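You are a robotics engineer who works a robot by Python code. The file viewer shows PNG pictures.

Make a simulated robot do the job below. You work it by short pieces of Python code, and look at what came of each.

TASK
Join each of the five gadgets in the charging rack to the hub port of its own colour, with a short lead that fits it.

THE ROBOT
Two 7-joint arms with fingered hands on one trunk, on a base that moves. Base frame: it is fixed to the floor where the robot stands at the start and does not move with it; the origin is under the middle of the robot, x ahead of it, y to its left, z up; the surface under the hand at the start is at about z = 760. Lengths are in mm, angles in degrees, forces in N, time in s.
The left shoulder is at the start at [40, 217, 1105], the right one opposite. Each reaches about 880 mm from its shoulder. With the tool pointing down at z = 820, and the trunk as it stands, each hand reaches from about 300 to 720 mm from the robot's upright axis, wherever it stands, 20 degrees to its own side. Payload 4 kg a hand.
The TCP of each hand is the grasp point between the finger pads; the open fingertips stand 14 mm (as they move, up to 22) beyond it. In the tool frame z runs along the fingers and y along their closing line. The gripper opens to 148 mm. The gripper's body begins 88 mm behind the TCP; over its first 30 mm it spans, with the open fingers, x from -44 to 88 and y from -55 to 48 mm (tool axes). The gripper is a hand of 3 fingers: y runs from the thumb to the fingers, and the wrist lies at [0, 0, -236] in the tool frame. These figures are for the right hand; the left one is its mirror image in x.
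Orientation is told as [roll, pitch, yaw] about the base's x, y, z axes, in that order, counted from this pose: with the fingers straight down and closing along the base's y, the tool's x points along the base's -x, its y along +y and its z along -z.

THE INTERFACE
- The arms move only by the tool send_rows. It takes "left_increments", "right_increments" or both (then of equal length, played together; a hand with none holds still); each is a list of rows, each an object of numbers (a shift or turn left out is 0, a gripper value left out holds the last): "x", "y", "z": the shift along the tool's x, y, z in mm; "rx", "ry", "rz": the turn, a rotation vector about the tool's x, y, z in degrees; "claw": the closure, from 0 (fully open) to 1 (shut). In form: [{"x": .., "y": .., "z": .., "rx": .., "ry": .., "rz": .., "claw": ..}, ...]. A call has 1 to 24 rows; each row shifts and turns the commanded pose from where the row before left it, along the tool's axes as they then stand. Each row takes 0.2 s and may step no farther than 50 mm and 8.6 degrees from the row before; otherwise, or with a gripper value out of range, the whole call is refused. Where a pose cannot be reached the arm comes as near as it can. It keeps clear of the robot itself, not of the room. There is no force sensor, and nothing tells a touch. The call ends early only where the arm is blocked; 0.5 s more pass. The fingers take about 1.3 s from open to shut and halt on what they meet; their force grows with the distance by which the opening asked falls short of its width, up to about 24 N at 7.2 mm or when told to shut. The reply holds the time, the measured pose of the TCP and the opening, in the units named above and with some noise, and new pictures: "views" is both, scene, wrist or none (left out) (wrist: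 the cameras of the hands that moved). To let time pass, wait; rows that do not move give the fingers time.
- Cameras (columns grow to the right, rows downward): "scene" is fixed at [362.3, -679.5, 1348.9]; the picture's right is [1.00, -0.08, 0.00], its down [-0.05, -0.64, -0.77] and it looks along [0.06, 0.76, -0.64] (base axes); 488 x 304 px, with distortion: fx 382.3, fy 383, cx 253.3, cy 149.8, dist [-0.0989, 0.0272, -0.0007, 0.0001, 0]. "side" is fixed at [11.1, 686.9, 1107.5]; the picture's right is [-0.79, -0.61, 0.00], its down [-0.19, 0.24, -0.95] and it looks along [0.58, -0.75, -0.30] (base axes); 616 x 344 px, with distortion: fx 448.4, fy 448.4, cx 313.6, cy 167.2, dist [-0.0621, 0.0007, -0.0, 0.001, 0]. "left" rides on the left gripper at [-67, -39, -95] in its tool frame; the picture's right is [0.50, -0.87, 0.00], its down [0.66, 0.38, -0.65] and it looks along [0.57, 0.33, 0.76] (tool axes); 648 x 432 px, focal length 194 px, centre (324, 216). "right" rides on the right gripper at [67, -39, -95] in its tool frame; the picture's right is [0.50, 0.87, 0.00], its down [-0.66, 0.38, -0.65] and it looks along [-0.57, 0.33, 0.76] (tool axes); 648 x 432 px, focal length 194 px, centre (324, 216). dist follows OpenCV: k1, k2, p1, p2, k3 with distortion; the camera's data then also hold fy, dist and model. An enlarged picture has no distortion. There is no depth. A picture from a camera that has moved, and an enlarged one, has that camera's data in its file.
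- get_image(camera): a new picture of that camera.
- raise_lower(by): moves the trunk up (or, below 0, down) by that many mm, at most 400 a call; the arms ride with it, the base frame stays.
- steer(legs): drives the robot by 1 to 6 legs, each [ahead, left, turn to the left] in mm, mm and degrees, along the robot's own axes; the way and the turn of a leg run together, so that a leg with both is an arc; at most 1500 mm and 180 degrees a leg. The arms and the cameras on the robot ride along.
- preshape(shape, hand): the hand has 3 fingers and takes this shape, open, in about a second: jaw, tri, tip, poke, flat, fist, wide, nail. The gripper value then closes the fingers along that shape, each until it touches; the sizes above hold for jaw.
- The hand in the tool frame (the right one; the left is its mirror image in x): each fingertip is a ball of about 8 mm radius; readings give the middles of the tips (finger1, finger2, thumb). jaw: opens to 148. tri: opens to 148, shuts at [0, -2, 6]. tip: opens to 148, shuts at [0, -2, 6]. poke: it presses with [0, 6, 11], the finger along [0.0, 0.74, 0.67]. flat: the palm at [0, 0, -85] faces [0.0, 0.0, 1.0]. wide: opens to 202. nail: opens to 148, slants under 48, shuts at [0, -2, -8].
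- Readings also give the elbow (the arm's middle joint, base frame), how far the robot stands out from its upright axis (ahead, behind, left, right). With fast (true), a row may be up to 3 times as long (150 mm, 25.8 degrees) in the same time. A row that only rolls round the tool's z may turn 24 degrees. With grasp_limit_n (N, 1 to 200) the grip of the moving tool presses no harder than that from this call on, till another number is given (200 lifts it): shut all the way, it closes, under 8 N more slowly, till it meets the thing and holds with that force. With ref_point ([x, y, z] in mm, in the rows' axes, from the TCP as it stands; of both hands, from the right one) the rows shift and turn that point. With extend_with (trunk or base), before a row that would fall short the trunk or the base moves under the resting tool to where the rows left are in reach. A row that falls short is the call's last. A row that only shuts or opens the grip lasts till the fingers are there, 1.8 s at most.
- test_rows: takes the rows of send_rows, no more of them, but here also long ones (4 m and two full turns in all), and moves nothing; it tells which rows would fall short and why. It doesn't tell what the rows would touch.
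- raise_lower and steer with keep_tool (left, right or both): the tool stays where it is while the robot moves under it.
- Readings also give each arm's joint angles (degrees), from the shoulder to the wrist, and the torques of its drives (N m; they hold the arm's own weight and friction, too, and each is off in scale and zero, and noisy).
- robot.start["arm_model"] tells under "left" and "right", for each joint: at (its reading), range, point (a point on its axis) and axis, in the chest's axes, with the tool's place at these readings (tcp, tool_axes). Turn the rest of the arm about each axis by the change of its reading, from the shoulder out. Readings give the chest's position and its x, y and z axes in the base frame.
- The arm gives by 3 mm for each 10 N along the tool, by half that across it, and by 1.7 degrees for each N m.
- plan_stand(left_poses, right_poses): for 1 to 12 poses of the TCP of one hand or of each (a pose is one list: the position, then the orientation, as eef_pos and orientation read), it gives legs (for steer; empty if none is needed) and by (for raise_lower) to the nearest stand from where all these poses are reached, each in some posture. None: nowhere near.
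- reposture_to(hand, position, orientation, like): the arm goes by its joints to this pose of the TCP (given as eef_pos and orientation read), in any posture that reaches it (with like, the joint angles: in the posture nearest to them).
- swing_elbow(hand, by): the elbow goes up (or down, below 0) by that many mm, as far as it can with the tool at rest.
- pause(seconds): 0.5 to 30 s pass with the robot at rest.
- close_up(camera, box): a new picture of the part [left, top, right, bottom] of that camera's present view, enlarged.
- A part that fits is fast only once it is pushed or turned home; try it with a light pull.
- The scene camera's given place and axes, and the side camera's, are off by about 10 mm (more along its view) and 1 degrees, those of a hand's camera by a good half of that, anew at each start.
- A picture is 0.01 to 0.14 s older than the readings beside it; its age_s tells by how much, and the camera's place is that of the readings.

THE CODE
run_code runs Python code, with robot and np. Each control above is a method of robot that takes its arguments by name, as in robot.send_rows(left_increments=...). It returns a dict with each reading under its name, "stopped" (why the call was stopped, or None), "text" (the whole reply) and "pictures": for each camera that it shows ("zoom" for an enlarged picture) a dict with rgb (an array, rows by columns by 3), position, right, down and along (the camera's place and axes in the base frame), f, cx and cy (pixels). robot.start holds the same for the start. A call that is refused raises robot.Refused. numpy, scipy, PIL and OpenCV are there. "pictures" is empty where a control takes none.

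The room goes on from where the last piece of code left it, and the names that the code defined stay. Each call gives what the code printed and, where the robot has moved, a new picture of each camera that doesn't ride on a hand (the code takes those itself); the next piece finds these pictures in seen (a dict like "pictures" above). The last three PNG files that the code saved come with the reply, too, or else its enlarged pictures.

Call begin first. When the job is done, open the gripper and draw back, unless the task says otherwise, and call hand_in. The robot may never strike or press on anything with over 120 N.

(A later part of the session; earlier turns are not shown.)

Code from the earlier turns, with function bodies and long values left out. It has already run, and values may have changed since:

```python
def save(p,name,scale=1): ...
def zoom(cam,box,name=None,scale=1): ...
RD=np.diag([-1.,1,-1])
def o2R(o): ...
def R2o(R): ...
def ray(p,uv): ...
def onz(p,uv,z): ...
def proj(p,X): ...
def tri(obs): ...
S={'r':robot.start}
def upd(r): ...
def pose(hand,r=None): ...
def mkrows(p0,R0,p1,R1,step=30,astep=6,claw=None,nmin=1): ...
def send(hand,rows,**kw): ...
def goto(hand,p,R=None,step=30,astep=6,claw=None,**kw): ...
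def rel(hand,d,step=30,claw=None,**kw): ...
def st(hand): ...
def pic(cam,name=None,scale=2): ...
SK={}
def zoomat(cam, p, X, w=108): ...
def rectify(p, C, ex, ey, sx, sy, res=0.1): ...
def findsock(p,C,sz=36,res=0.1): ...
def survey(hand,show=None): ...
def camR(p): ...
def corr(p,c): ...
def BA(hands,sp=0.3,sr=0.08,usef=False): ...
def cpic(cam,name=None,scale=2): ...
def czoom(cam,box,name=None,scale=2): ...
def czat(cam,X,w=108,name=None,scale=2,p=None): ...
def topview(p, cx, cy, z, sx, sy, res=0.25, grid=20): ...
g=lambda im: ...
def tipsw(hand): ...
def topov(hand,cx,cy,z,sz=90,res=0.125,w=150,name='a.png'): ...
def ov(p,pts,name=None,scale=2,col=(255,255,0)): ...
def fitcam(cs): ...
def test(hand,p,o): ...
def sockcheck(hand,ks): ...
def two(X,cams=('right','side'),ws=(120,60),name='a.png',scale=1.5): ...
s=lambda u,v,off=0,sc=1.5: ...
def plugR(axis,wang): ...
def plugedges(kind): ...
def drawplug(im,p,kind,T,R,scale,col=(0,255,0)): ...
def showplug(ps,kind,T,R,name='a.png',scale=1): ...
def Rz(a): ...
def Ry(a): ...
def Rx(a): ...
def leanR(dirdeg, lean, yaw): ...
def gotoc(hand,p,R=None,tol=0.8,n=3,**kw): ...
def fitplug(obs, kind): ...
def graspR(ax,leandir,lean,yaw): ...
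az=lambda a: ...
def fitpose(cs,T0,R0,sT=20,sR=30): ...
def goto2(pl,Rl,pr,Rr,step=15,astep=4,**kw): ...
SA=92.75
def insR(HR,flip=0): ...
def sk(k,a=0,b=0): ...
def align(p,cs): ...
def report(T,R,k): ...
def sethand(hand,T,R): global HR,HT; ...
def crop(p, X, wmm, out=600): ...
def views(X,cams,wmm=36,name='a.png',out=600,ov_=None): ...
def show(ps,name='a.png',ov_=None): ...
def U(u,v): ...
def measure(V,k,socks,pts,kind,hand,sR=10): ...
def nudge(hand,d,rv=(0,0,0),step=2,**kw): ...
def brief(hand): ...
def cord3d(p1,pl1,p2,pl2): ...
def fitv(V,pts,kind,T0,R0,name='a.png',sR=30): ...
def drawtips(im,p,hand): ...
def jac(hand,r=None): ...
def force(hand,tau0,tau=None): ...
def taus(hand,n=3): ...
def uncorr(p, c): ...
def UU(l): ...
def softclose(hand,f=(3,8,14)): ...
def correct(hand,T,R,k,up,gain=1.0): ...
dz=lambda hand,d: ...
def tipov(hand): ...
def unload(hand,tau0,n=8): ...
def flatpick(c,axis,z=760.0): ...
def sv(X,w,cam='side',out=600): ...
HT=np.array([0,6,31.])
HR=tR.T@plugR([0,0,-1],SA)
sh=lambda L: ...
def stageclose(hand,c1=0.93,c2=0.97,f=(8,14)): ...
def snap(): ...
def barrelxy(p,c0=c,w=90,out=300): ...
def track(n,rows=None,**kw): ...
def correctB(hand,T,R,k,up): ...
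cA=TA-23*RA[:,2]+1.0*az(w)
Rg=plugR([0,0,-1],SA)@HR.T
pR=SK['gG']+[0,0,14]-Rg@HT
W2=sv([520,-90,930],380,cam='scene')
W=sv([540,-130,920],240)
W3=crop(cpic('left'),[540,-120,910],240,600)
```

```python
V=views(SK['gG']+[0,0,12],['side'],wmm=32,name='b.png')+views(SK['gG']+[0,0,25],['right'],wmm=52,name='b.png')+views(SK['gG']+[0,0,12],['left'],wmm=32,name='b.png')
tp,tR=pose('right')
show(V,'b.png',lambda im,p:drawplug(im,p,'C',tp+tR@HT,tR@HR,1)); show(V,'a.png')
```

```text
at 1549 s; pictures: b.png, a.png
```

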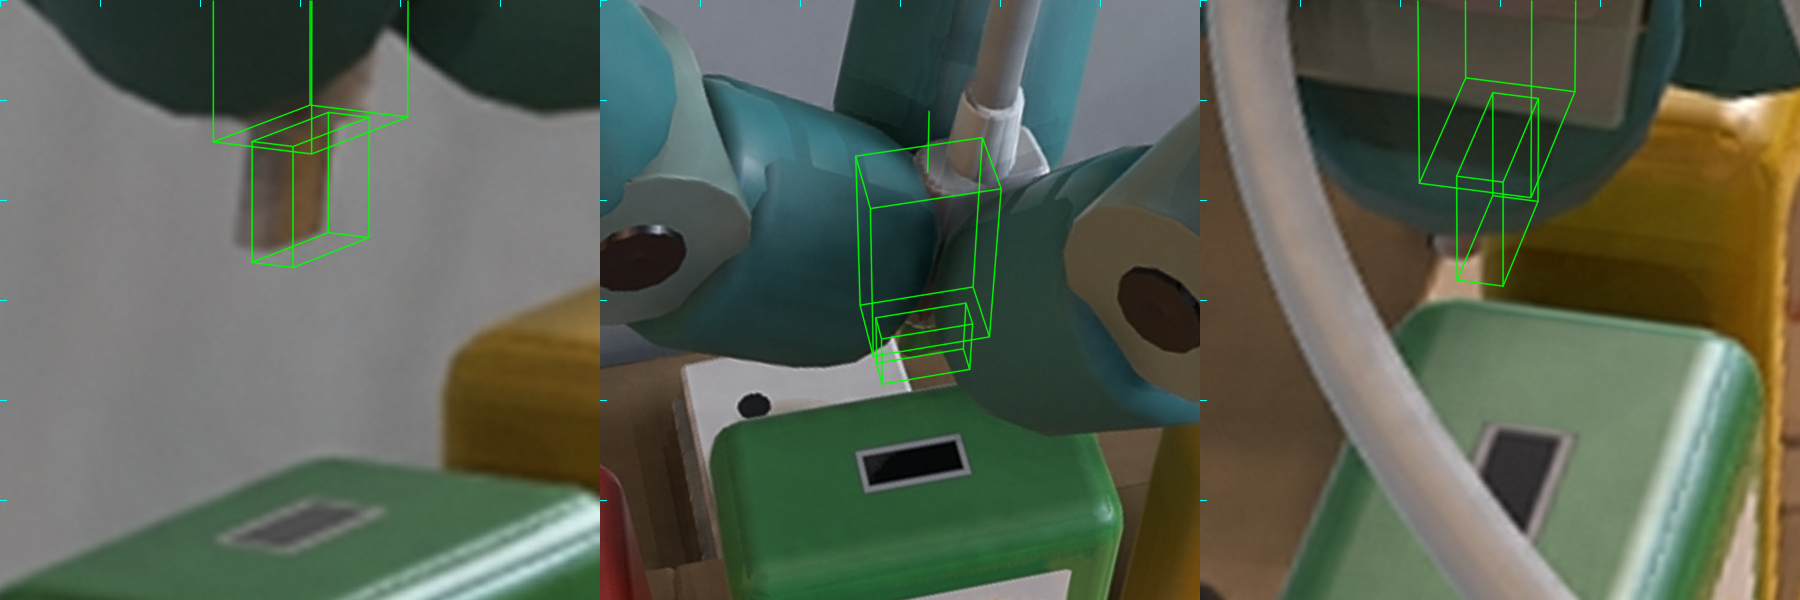

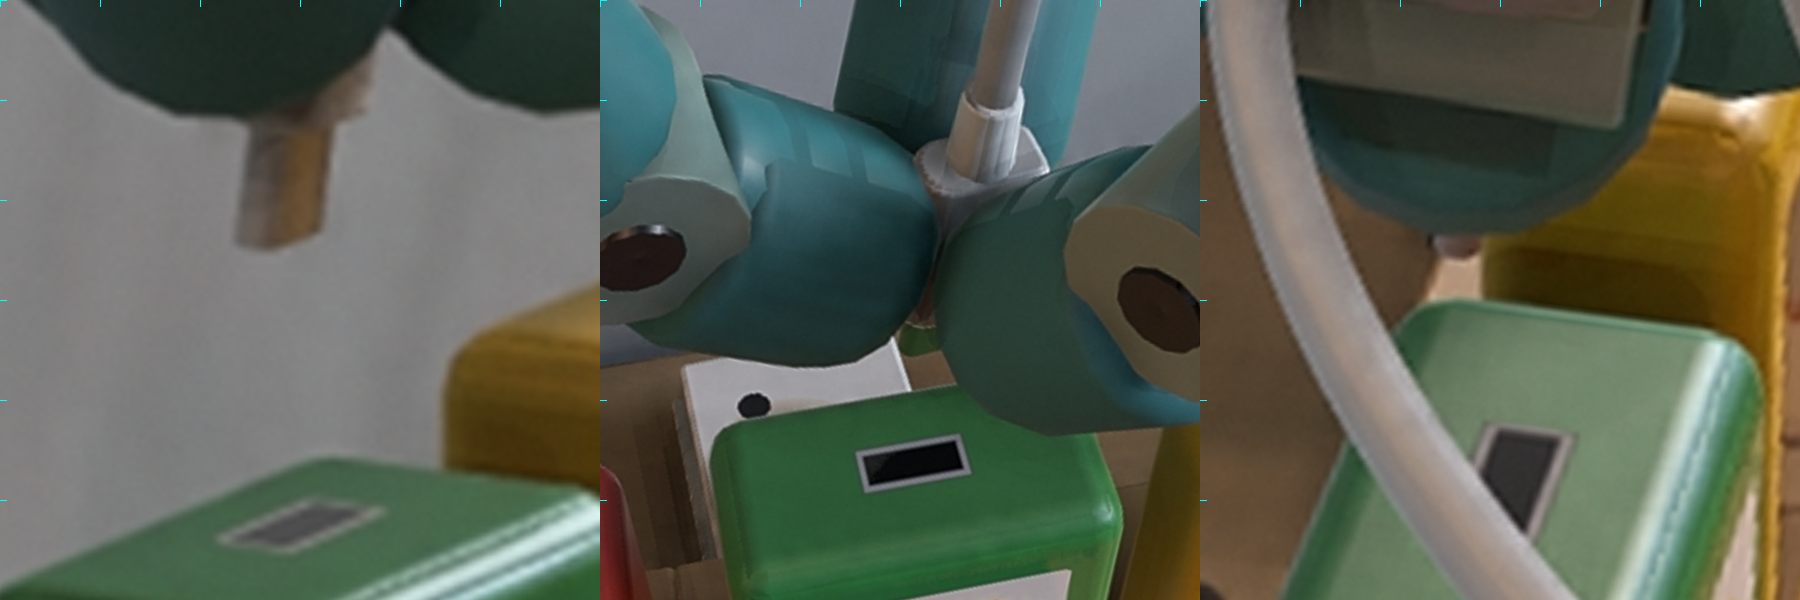

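```python
T,Rr=measure(V,'gG',[(301,526),(913,463),(1517,486)],[(235,246,(3.4,1.1,0)),(322,233,(-3.4,-1.1,0)),(249,127,(3.4,1.1,-6.4)),(333,122,(-3.4,-1.1,-6.0)),(994,97,(0,0,-31.6)),(981,165,(0,0,-25.1)),(905,354,(3.8,-1.0,0)),(920,172,(5.25,0,-25)),(1043,150,(-5.25,0,-25)),(1456,254,(4.15,0,0))],'C','right',sR=25)
sethand('right',T,Rr)
correct('right',T,Rr,'gG',9); upd(robot.pause(seconds=0.5))
print(pose('right')[0],S['r']['right_orientation'],S['r']['right_joint angles'])
V=views(SK['gG']+[0,0,9],['side'],wmm=32,name='b.png')+views(SK['gG']+[0,0,20],['right'],wmm=48,name='b.png')+views(SK['gG']+[0,0,9],['left'],wmm=32,name='b.png')
show(V,'b.png')
```

```text
align [-0.05 -0.39] res px [0. 0.]
align [-1.3  -0.05] res px [ 0. -0.]
align [-0.92 -0.24] res px [ 0. -0.]
res mm [-0.13 -0.2  -0.05  0.03 -0.11 -0.09  0.08  0.13  0.02  0.42  0.05 -0.44  0.18  0.08 -0.05 -0.1  -0.07  0.02  0.17  0.15]
tip off: along(y) -3.44 across(x) 3.43 up 14.74 | axis lean y 4.9 x 5.1 | twist 5.8
in hand [-2.3  -3.14 23.18] axis [ 0.03 -0.03  1.  ] width az 32.1
move [-3.59  3.27 -5.74] turn [-4.91  5.16 -5.57]
[ 558.9 -174.6  898.2] [1.9, -1.5, -55.4] [85.0, 11.0, -75.0, 77.8, -145.5, 126.8, 165.1]
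at 1551 s; pictures: scene, side, a.png, b.png
```

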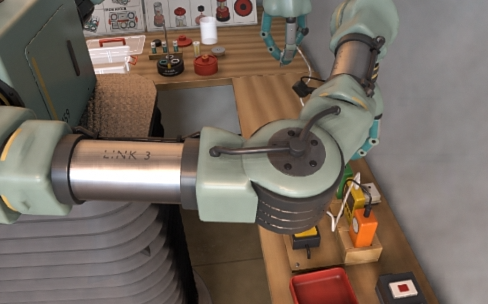

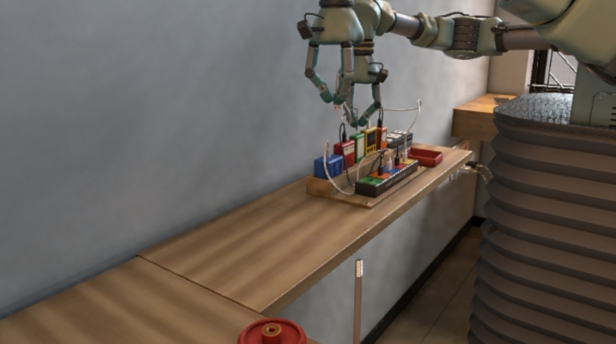

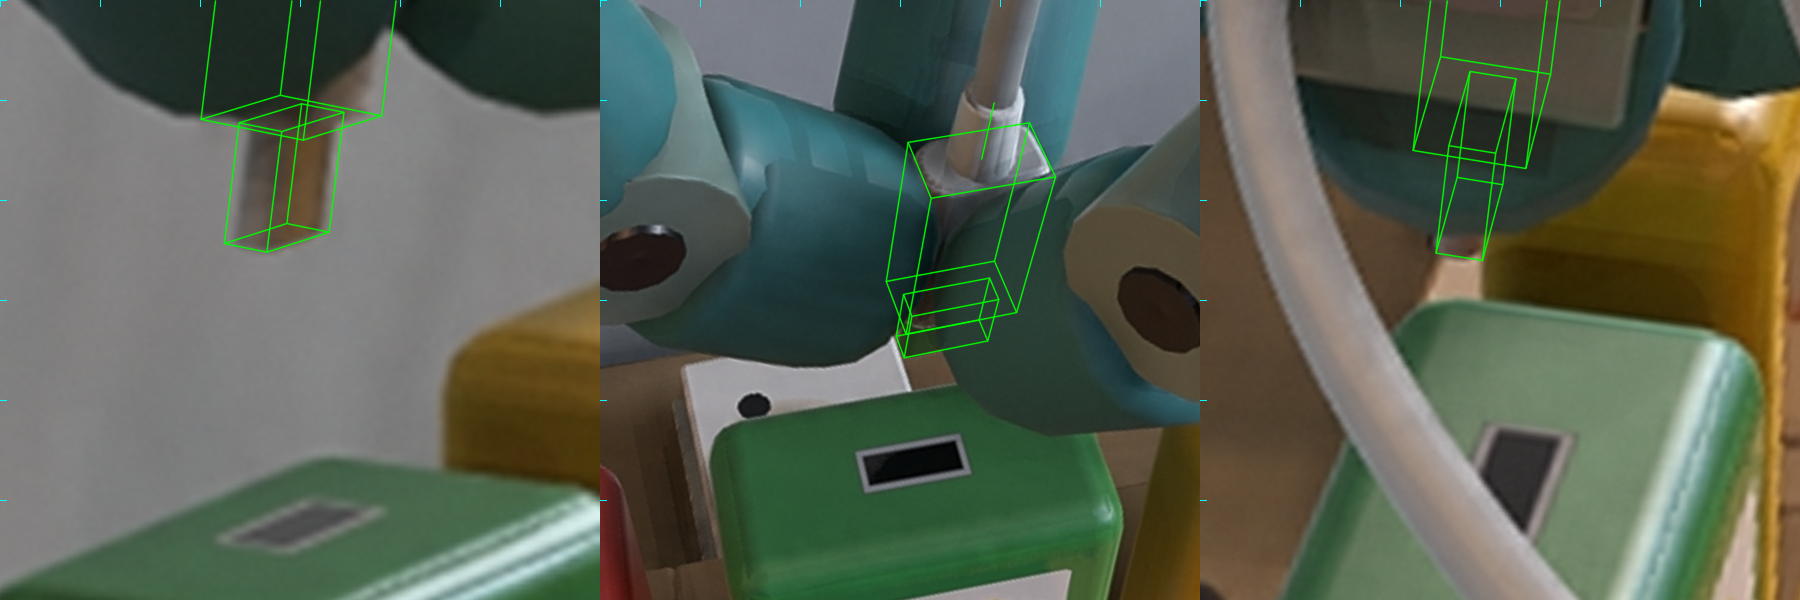

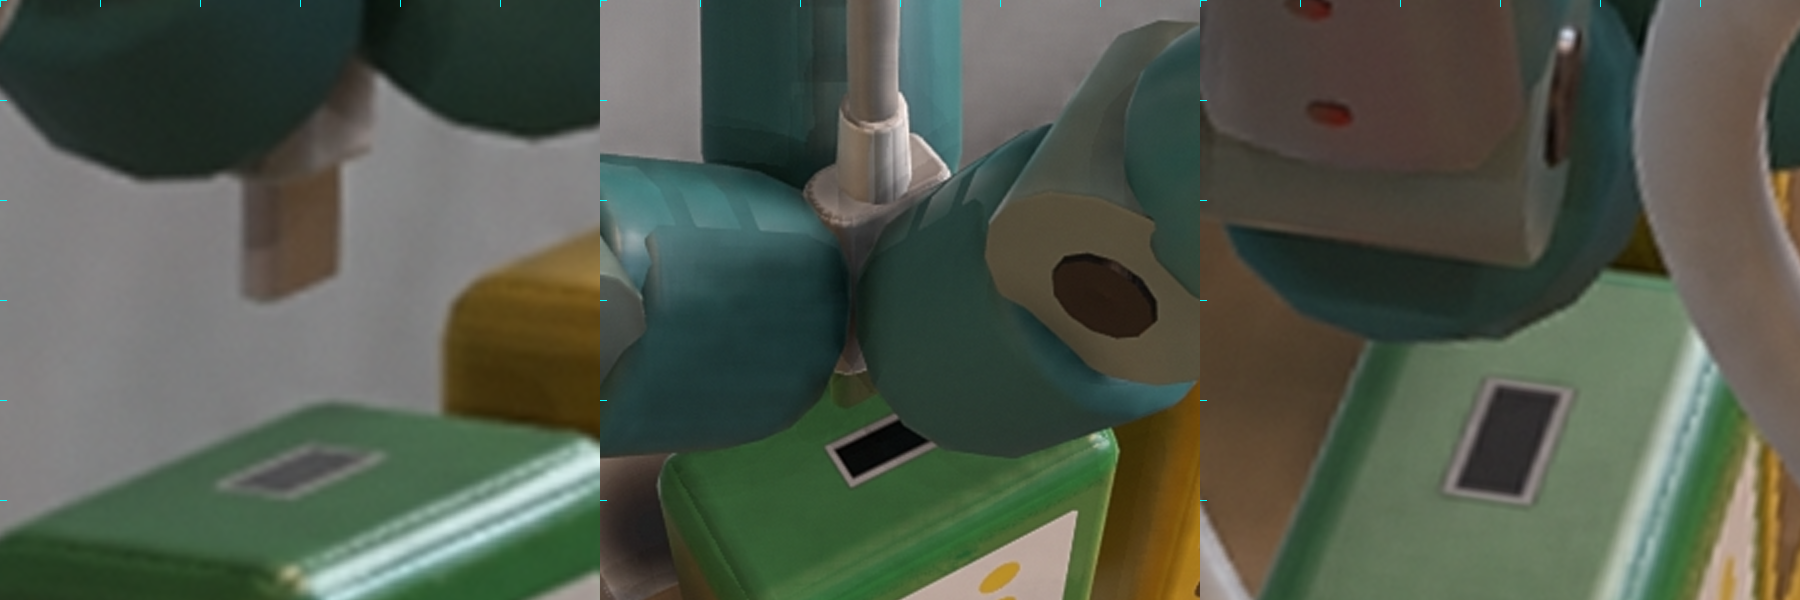

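```python
def onplane(p,uv,z):
    o,d=ray(p,uv); return o+d*(z-o[2])/d[2]
Lf=np.linalg.norm(onplane(V[2],U(1531,383),864.7)-onplane(V[2],U(1487,499),864.7)); print('frame length',Lf)
sc=np.array([238.5,469])+np.array(proj(V[1],SK['gG']))-np.array(proj(V[1],SK['gG']+Lf/2*az(SA))); print(sc)
T,Rr=measure(V,'gG',[(302,470),(600+sc[0],sc[1]),(1509,441)],[(241,296,(3.4,1.1,0)),(340,271,(-3.4,-1.1,0)),(242,178,(3.4,1.1,-6.4)),(341,163,(-3.4,-1.1,-6.0)),(873,108,(0,0,-31.6)),(874,180,(0,0,-25.1)),(843,406,(3.8,-1.0,0)),(811,205,(5.25,0,-25)),(938,157,(-5.25,0,-25))],'C','right',sR=10)
sethand('right',T,Rr)
d=SK['gG']+[0,0,3]-T; print(d)
send('right',[dz('right',d*0.5),dz('right',d*0.5),{}]); upd(robot.pause(seconds=0.5))
V=views(SK['gG']+[0,0,6],['side'],wmm=28,name='b.png')+views(SK['gG']+[0,0,16],['right'],wmm=48,name='b.png')+views(SK['gG']+[0,0,6],['left'],wmm=32,name='b.png')
show(V,'b.png')
```

```text
frame length 10.880154545874227
[291.7  443.71]
align [-0.11 -0.32] res px [-0.  0.]
align [ 0.75 -0.39] res px [0. 0.]
align [-0.49 -0.26] res px [-0. -0.]
res mm [-0.04 -0.12  0.06  0.13 -0.08 -0.08  0.02  0.05  0.04  0.35  0.05 -0.16  0.05  0.12 -0.12 -0.03  0.02 -0.24]
tip off: along(y) 1.27 across(x) -0.03 up 10.49 | axis lean y -0.1 x 0.2 | twist -1.3
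in hand [-3.99 -2.53 23.04] axis [ 0.02 -0.03  1.  ] width az 33.1
[ 0.09 -1.26 -7.49]
at 1552 s; pictures: scene, side, a.png, b.png
```

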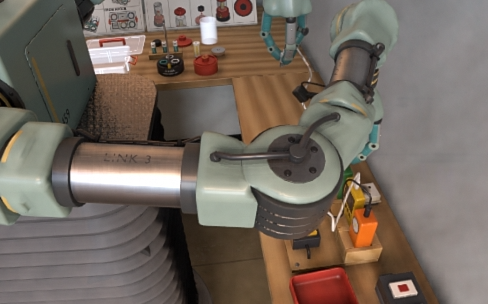

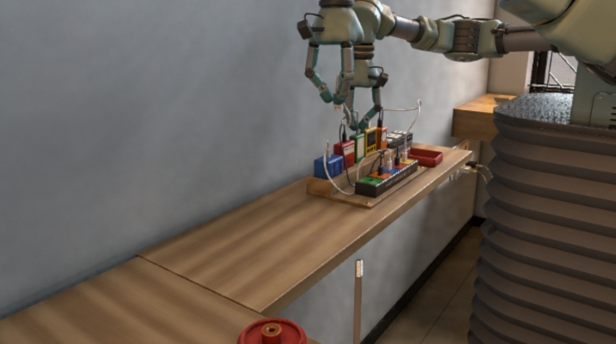

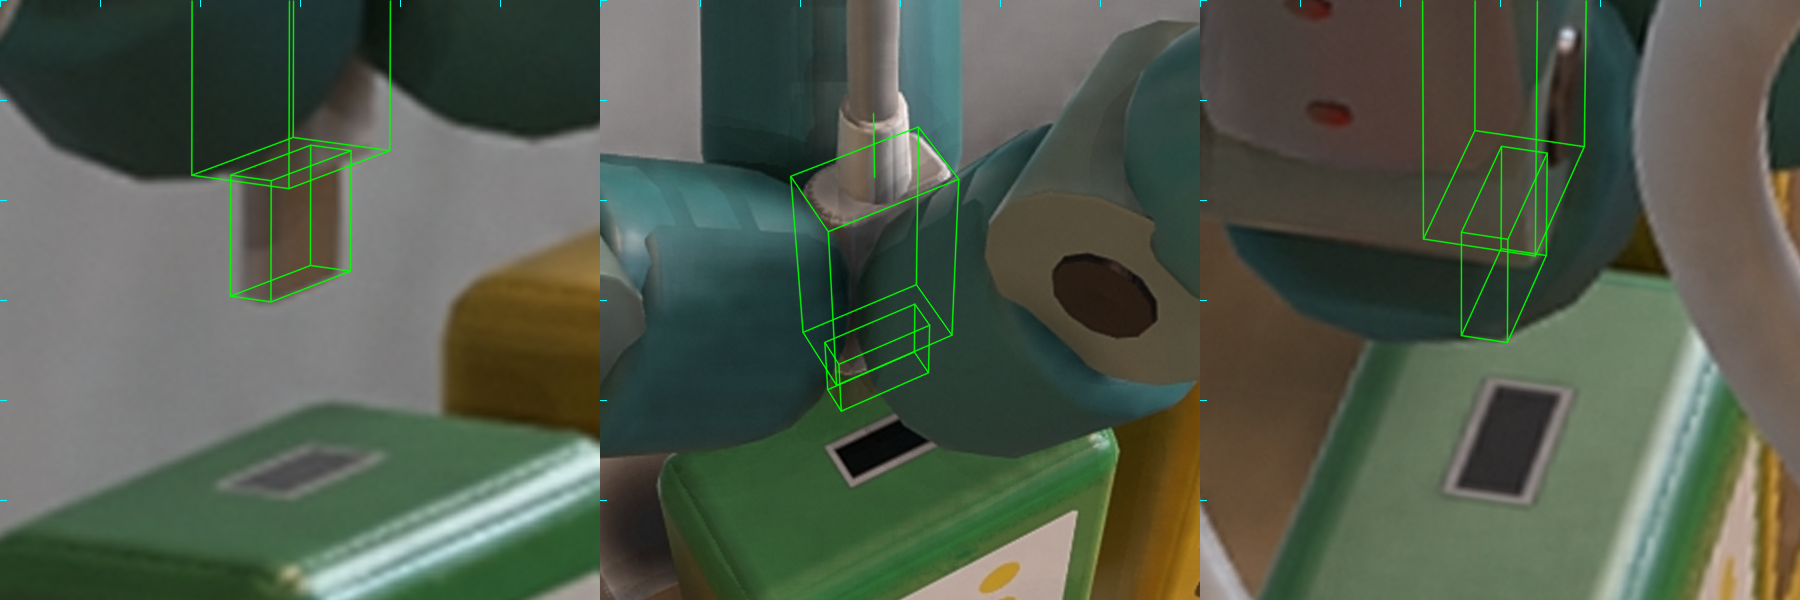

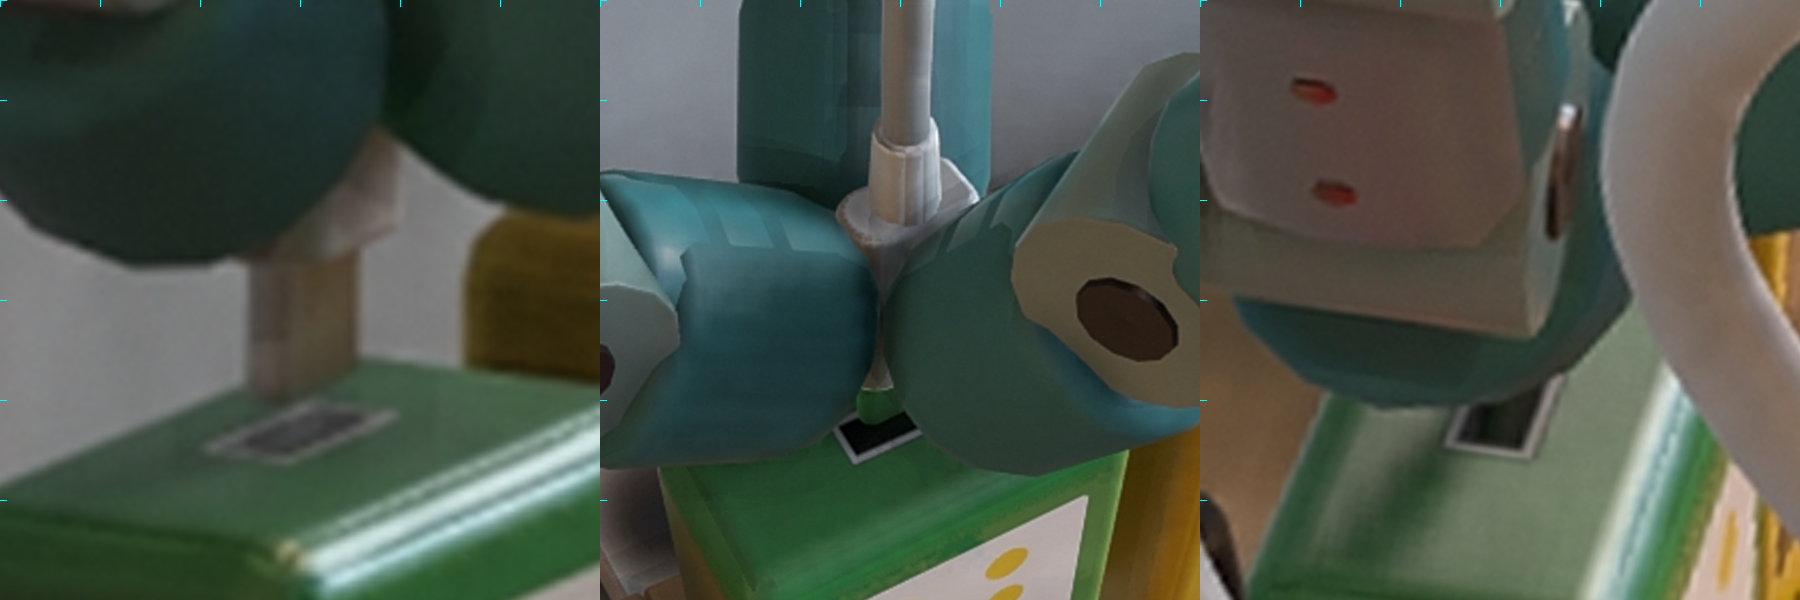

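```python
tau0=np.array(S['r']['right_joint torques'])
for i,d in enumerate([[-0.2,0.45,-1.5],[0,0,-1.5],[0,0,-1.5],[0,0,-1.5]]):
    send('right',[dz('right',d),{}]); F=force('right',tau0); print(pose('right')[0],F)
    if F[2]<-6: break
V=views(SK['gG']+[0,0,6],['side'],wmm=28,name='b.png')+views(SK['gG']+[0,0,16],['right'],wmm=48,name='b.png')
show(V,'b.png')
```

```text
[ 559.6 -176.3  888.7] [ 0.42 -0.15  0.41]
[ 559.5 -177.   888.1] [ 0.62 -0.39 -1.98]
[ 559.  -176.1  887.2] [ 0.05 -0.48 -3.41]
[ 559.2 -176.2  886.7] [ 0.35 -0.03 -5.21]
at 1555 s; pictures: scene, side, b.png
```

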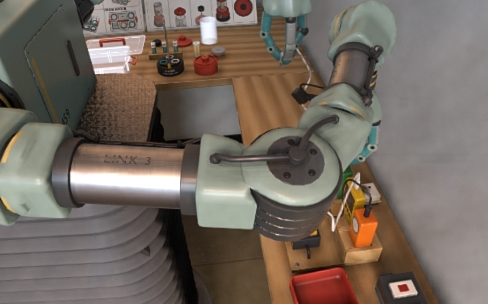

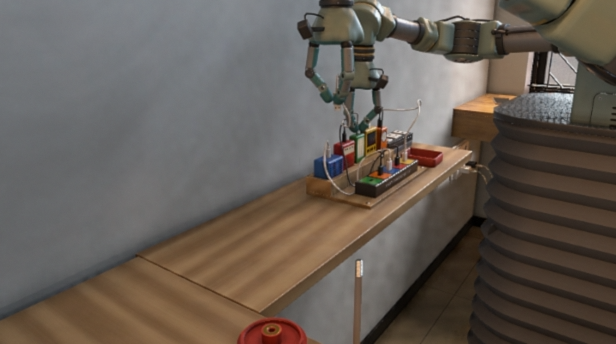

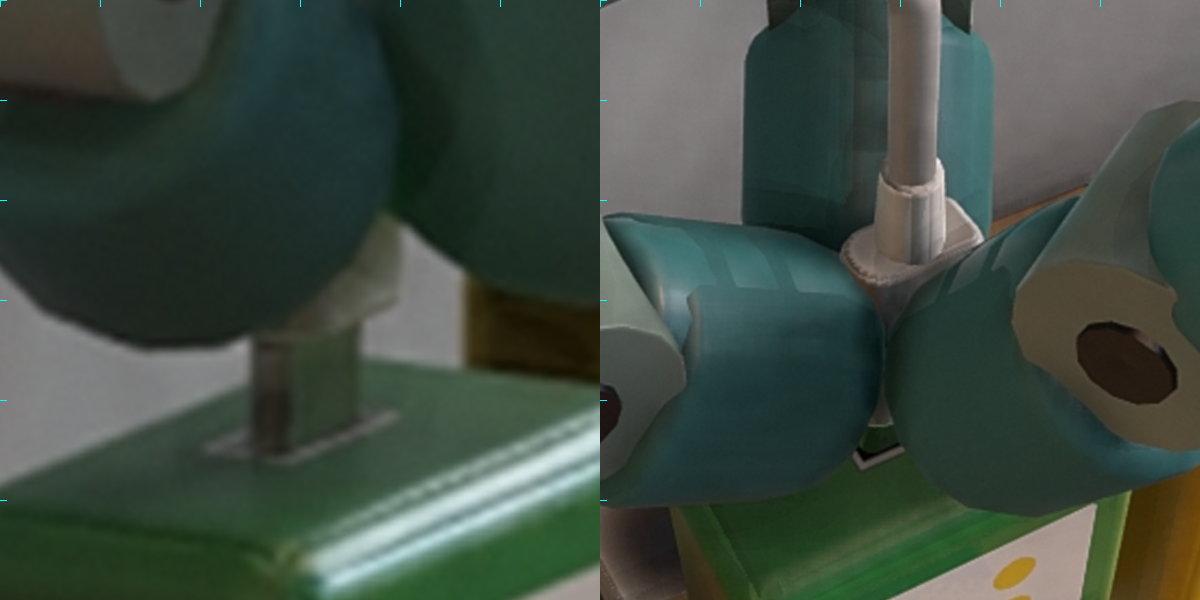

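```python
send('right',[{},{}],grasp_limit_n=14)
for i in range(4):
    send('right',[dz('right',[0,0,-1.5]),{}]); F=force('right',tau0); print(pose('right')[0],F)
    if F[2]<-11: break
print(S['r']['right_fingertips'])
V=views(SK['gG']+[0,0,6],['side'],wmm=28,name='b.png')+views(SK['gG']+[0,0,16],['right'],wmm=48,name='b.png')
show(V,'b.png')
```

```text
[ 559.7 -176.2  886. ] [ 0.65  0.26 -6.58]
[ 559.8 -176.7  884.4] [ 0.71  0.51 -8.77]
[ 560.9 -177.2  884.9] [ 1.19  0.17 -8.5 ]
[ 559.4 -176.6  882.7] [  1.31   0.36 -11.64]
[[6.6, 3.2, 2.8], [-6.1, 4.4, 4.3], [0.6, -10.5, 4.3]]
at 1557 s; pictures: scene, side, b.png
```

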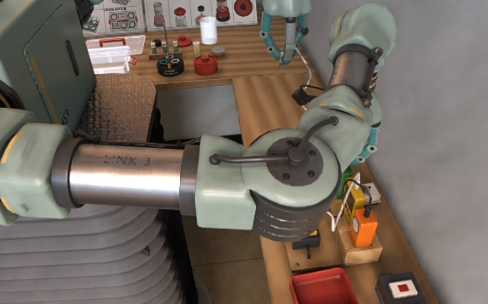

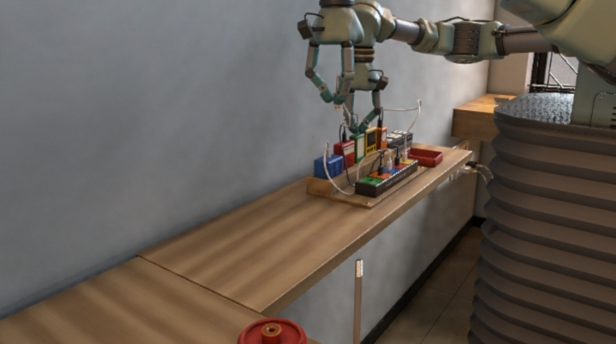

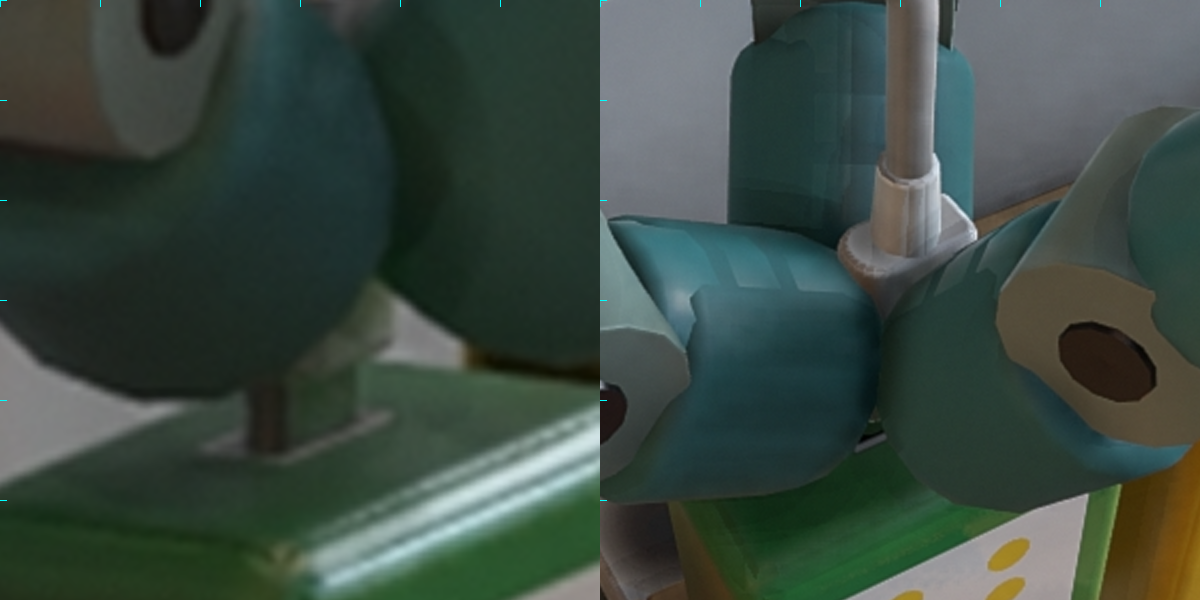

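```python
for i in range(3):
    send('right',[dz('right',[-0.25,0,-1.4]),{}]); F=force('right',tau0); print(pose('right')[0],F)
    if F[2]<-15: break
print(S['r']['right_fingertips'])
V=views(SK['gG']+[0,0,6],['side'],wmm=28,name='b.png')+views(SK['gG']+[0,0,16],['right'],wmm=48,name='b.png')
show(V,'b.png')
```

```text
[ 558.8 -177.7  883.4] [  0.07   0.06 -10.8 ]
[ 559.1 -176.1  882.2] [  0.82  -0.4  -12.95]
[ 559.5 -175.6  878.8] [ 0.98 -0.04 -8.66]
[[5.6, 2.5, 1.6], [-6.1, 4.4, 4.3], [0.6, -10.5, 4.3]]
at 1559 s; pictures: scene, side, b.png
```

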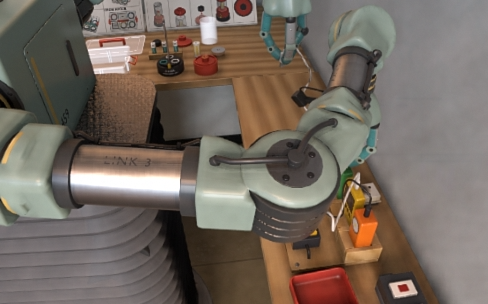

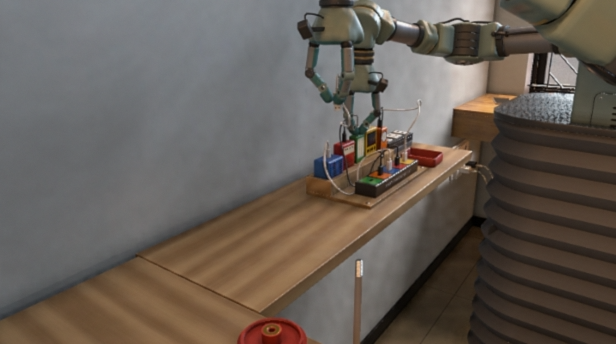

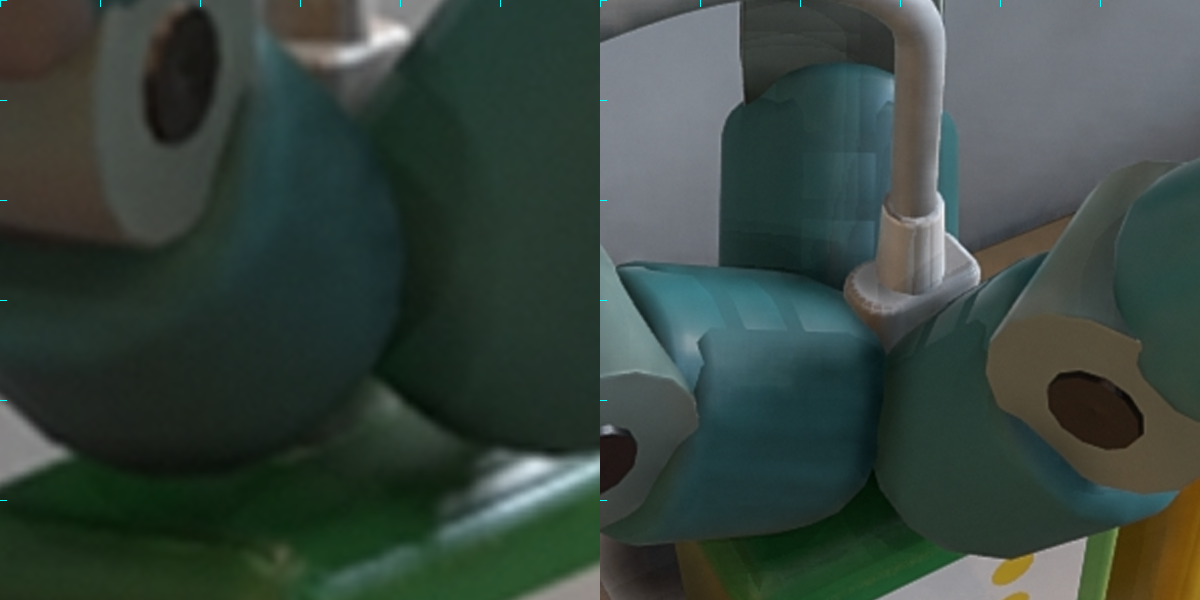

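```python
send('right',[dz('right',[0,0,-1.3]),{}]); print(pose('right')[0],force('right',tau0))
unload('right',tau0)
send('right',[{'claw':0.9},dict(dz('right',[0,0,1.5]),claw=0.84),{}])
rel('right',[0,0,10],step=4)
V=views(SK['gG']+[0,0,10],['side'],wmm=40,name='b.png')+views(SK['gG']+[0,0,12],['right'],wmm=48,name='b.png')
show(V,'b.png')
W=sv([545,-140,910],180); W3=crop(cpic('left'),[545,-130,905],180,600); W4=crop(cpic('right'),[560,-160,900],150,600); show([W,W3,W4],'a.png')
```

```text
[ 557.9 -175.5  879.3] [ -0.09  -0.43 -10.32]
unloaded [ 558.6 -176.4  879.4] [-0.18 -1.51  1.21]
at 1563 s; pictures: scene, side, b.png, a.png
```

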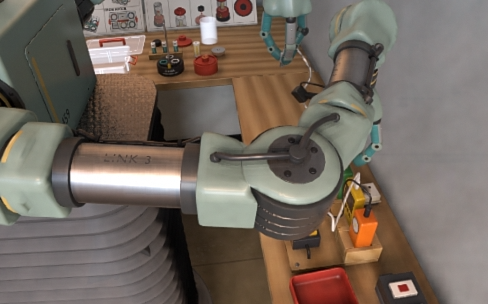

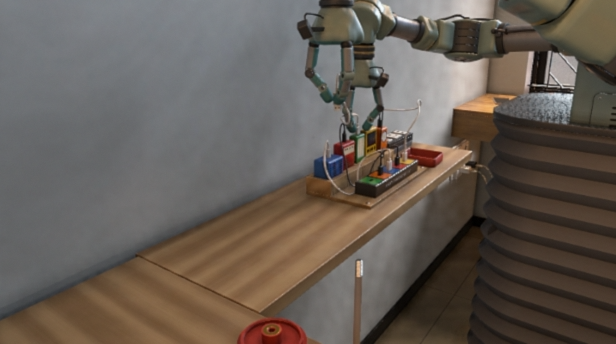

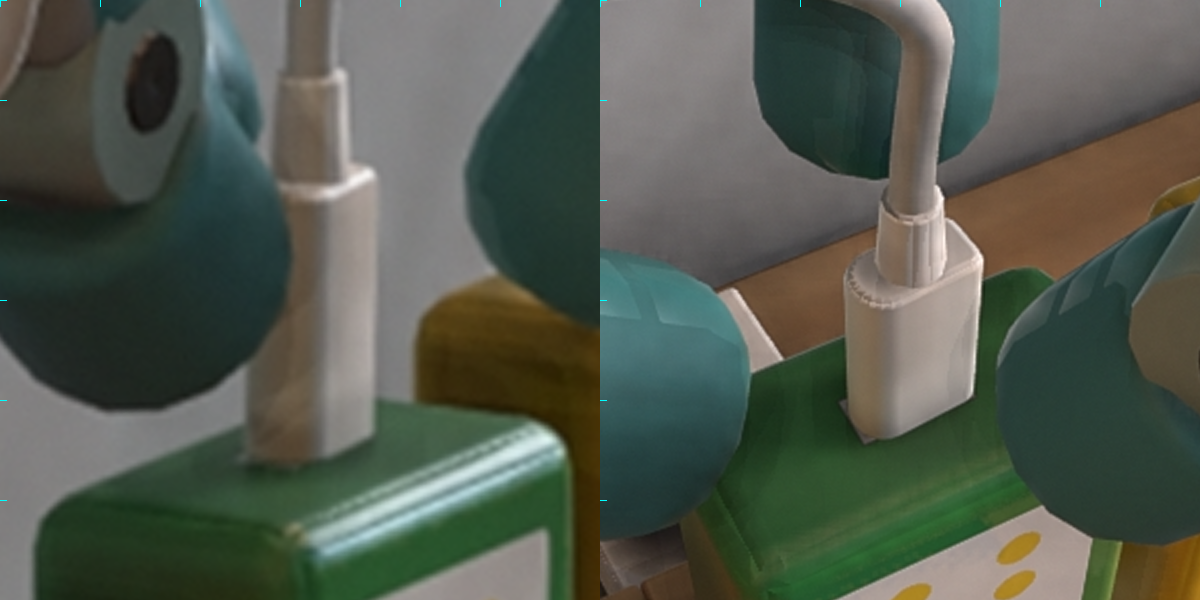

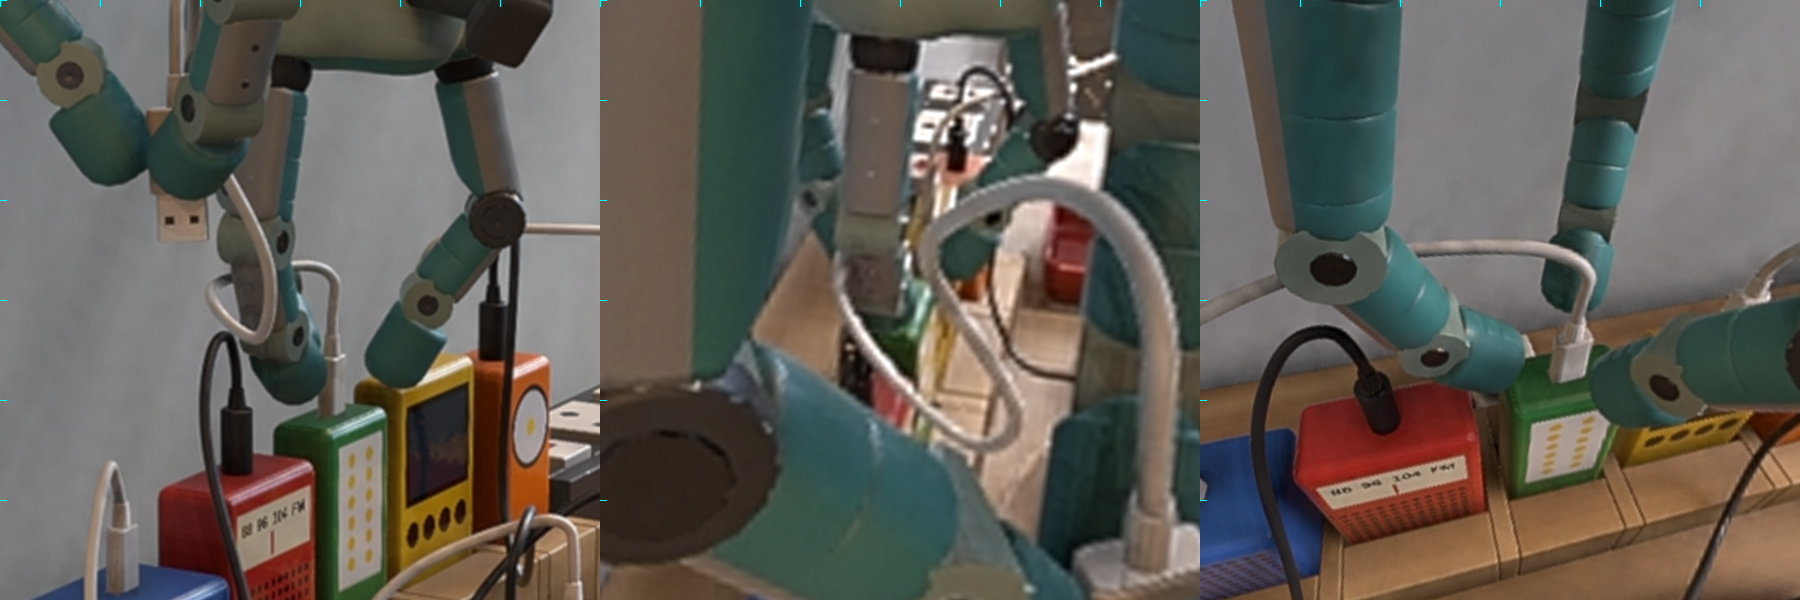

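```python
p0=pose('right')[0]
goto('right',p0+[-2,-1,6],Rz(-25)@RD,step=3,astep=4)
goto('right',p0+[-4,-3,26],Rz(-25)@RD,step=4,claw=0.78)
W=sv([545,-150,910],140); W4=crop(cpic('right'),[560,-165,900],130,600); show([W,W4],'b.png')
goto('right',p0+[-6,-6,60],Rz(-25)@RD,step=5)
W=sv([545,-150,910],140); W4=crop(cpic('right'),[560,-165,900],130,600); show([W,W4],'a.png')
```

```text
at 1568 s; pictures: scene, side, b.png, a.png
```

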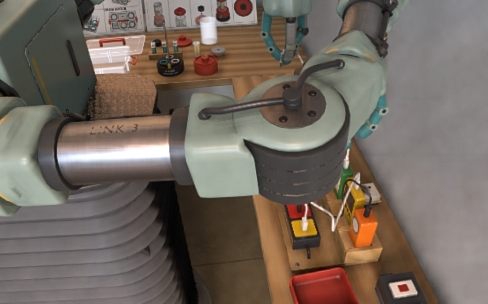

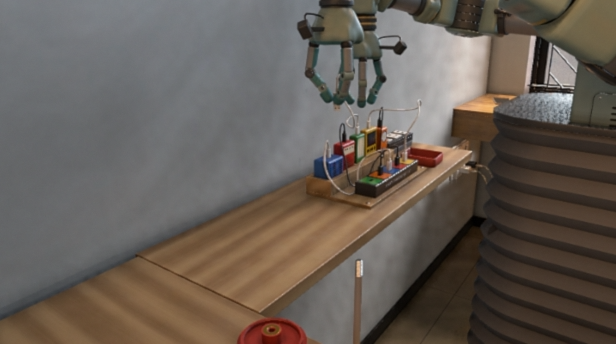

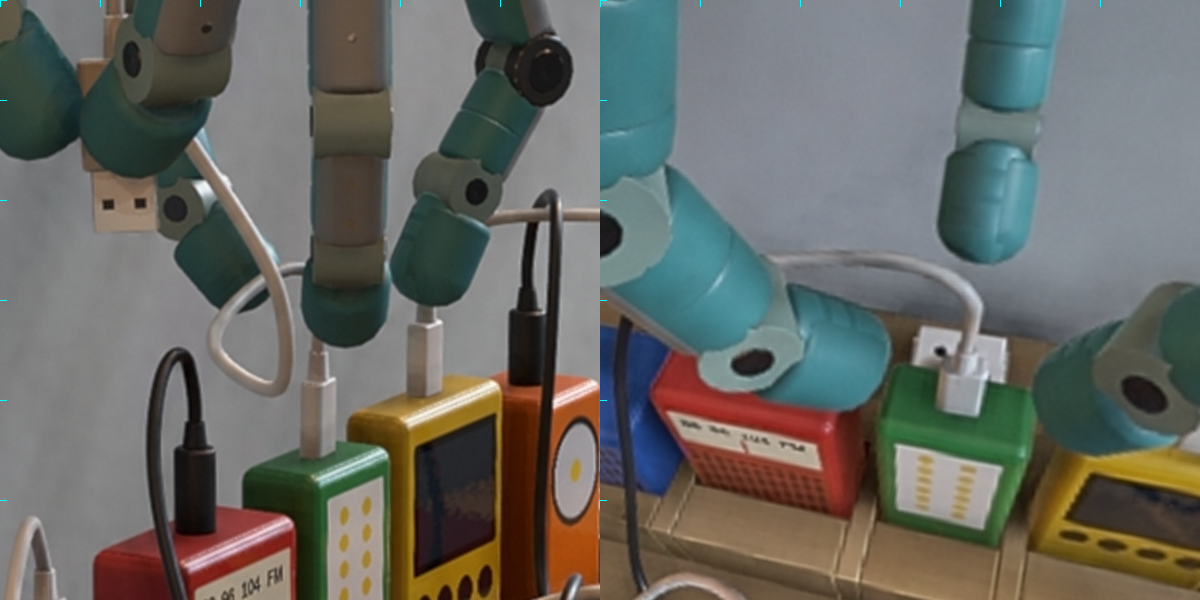

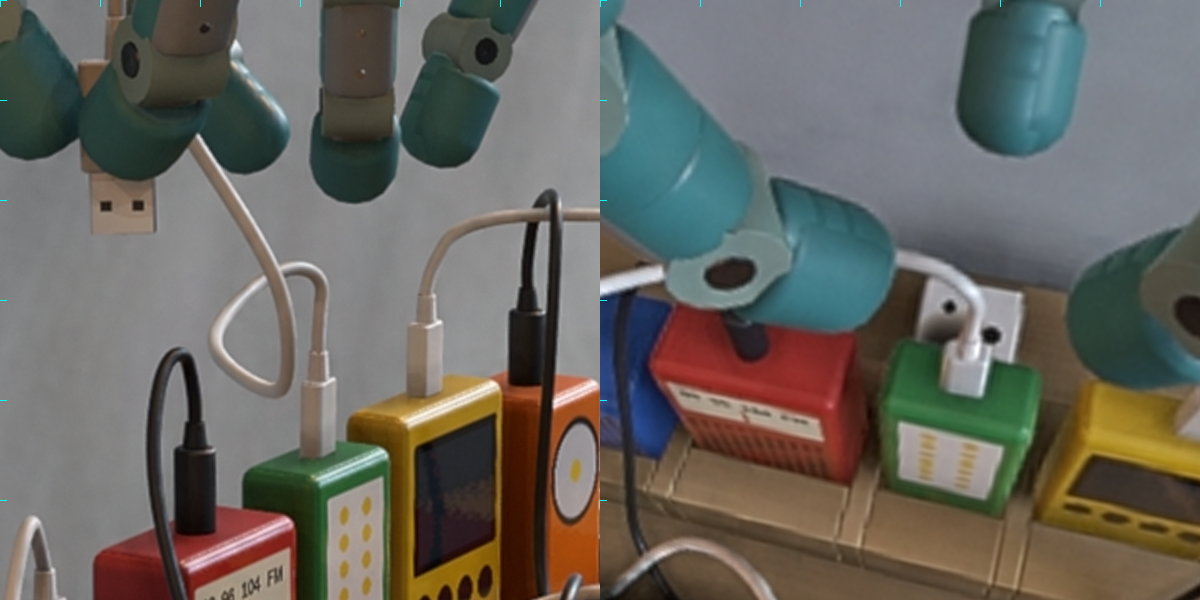

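```python
goto('right',[545,-210,1040],Rz(-15)@RD,step=15,claw=0.65)
goto('right',[368,-320,1040],Rz(10)@RD,step=25)
goto('right',[364,-260,900],Rz(10)@RD,step=25)
goto('right',[364,-240,825],Rz(10)@RD,step=15)
RLu=Rz(182.75)@RD
goto('left',[455,-50,940],Rz(160)@RD,step=10,astep=4)
goto('left',[465,-84,862],RLu,step=8,astep=4); upd(robot.pause(seconds=0.5))
print(pose('left')[0],S['r']['left_fingertips'])
X=pose('left')[0]+[0,-4,-16]
V=views(X,['left','side','right'],wmm=60)
W2=sv([510,-100,860],260,cam='scene'); W3=sv([510,-100,860],260); show([W2,W3],'b.png')
```

```text
[466.4 -85.  862.1] [[-9.1, 3.9, 4.4], [9.9, 4.3, 5.2], [0.1, -9.9, 4.5]]
at 1583 s; pictures: scene, side, a.png, b.png
```

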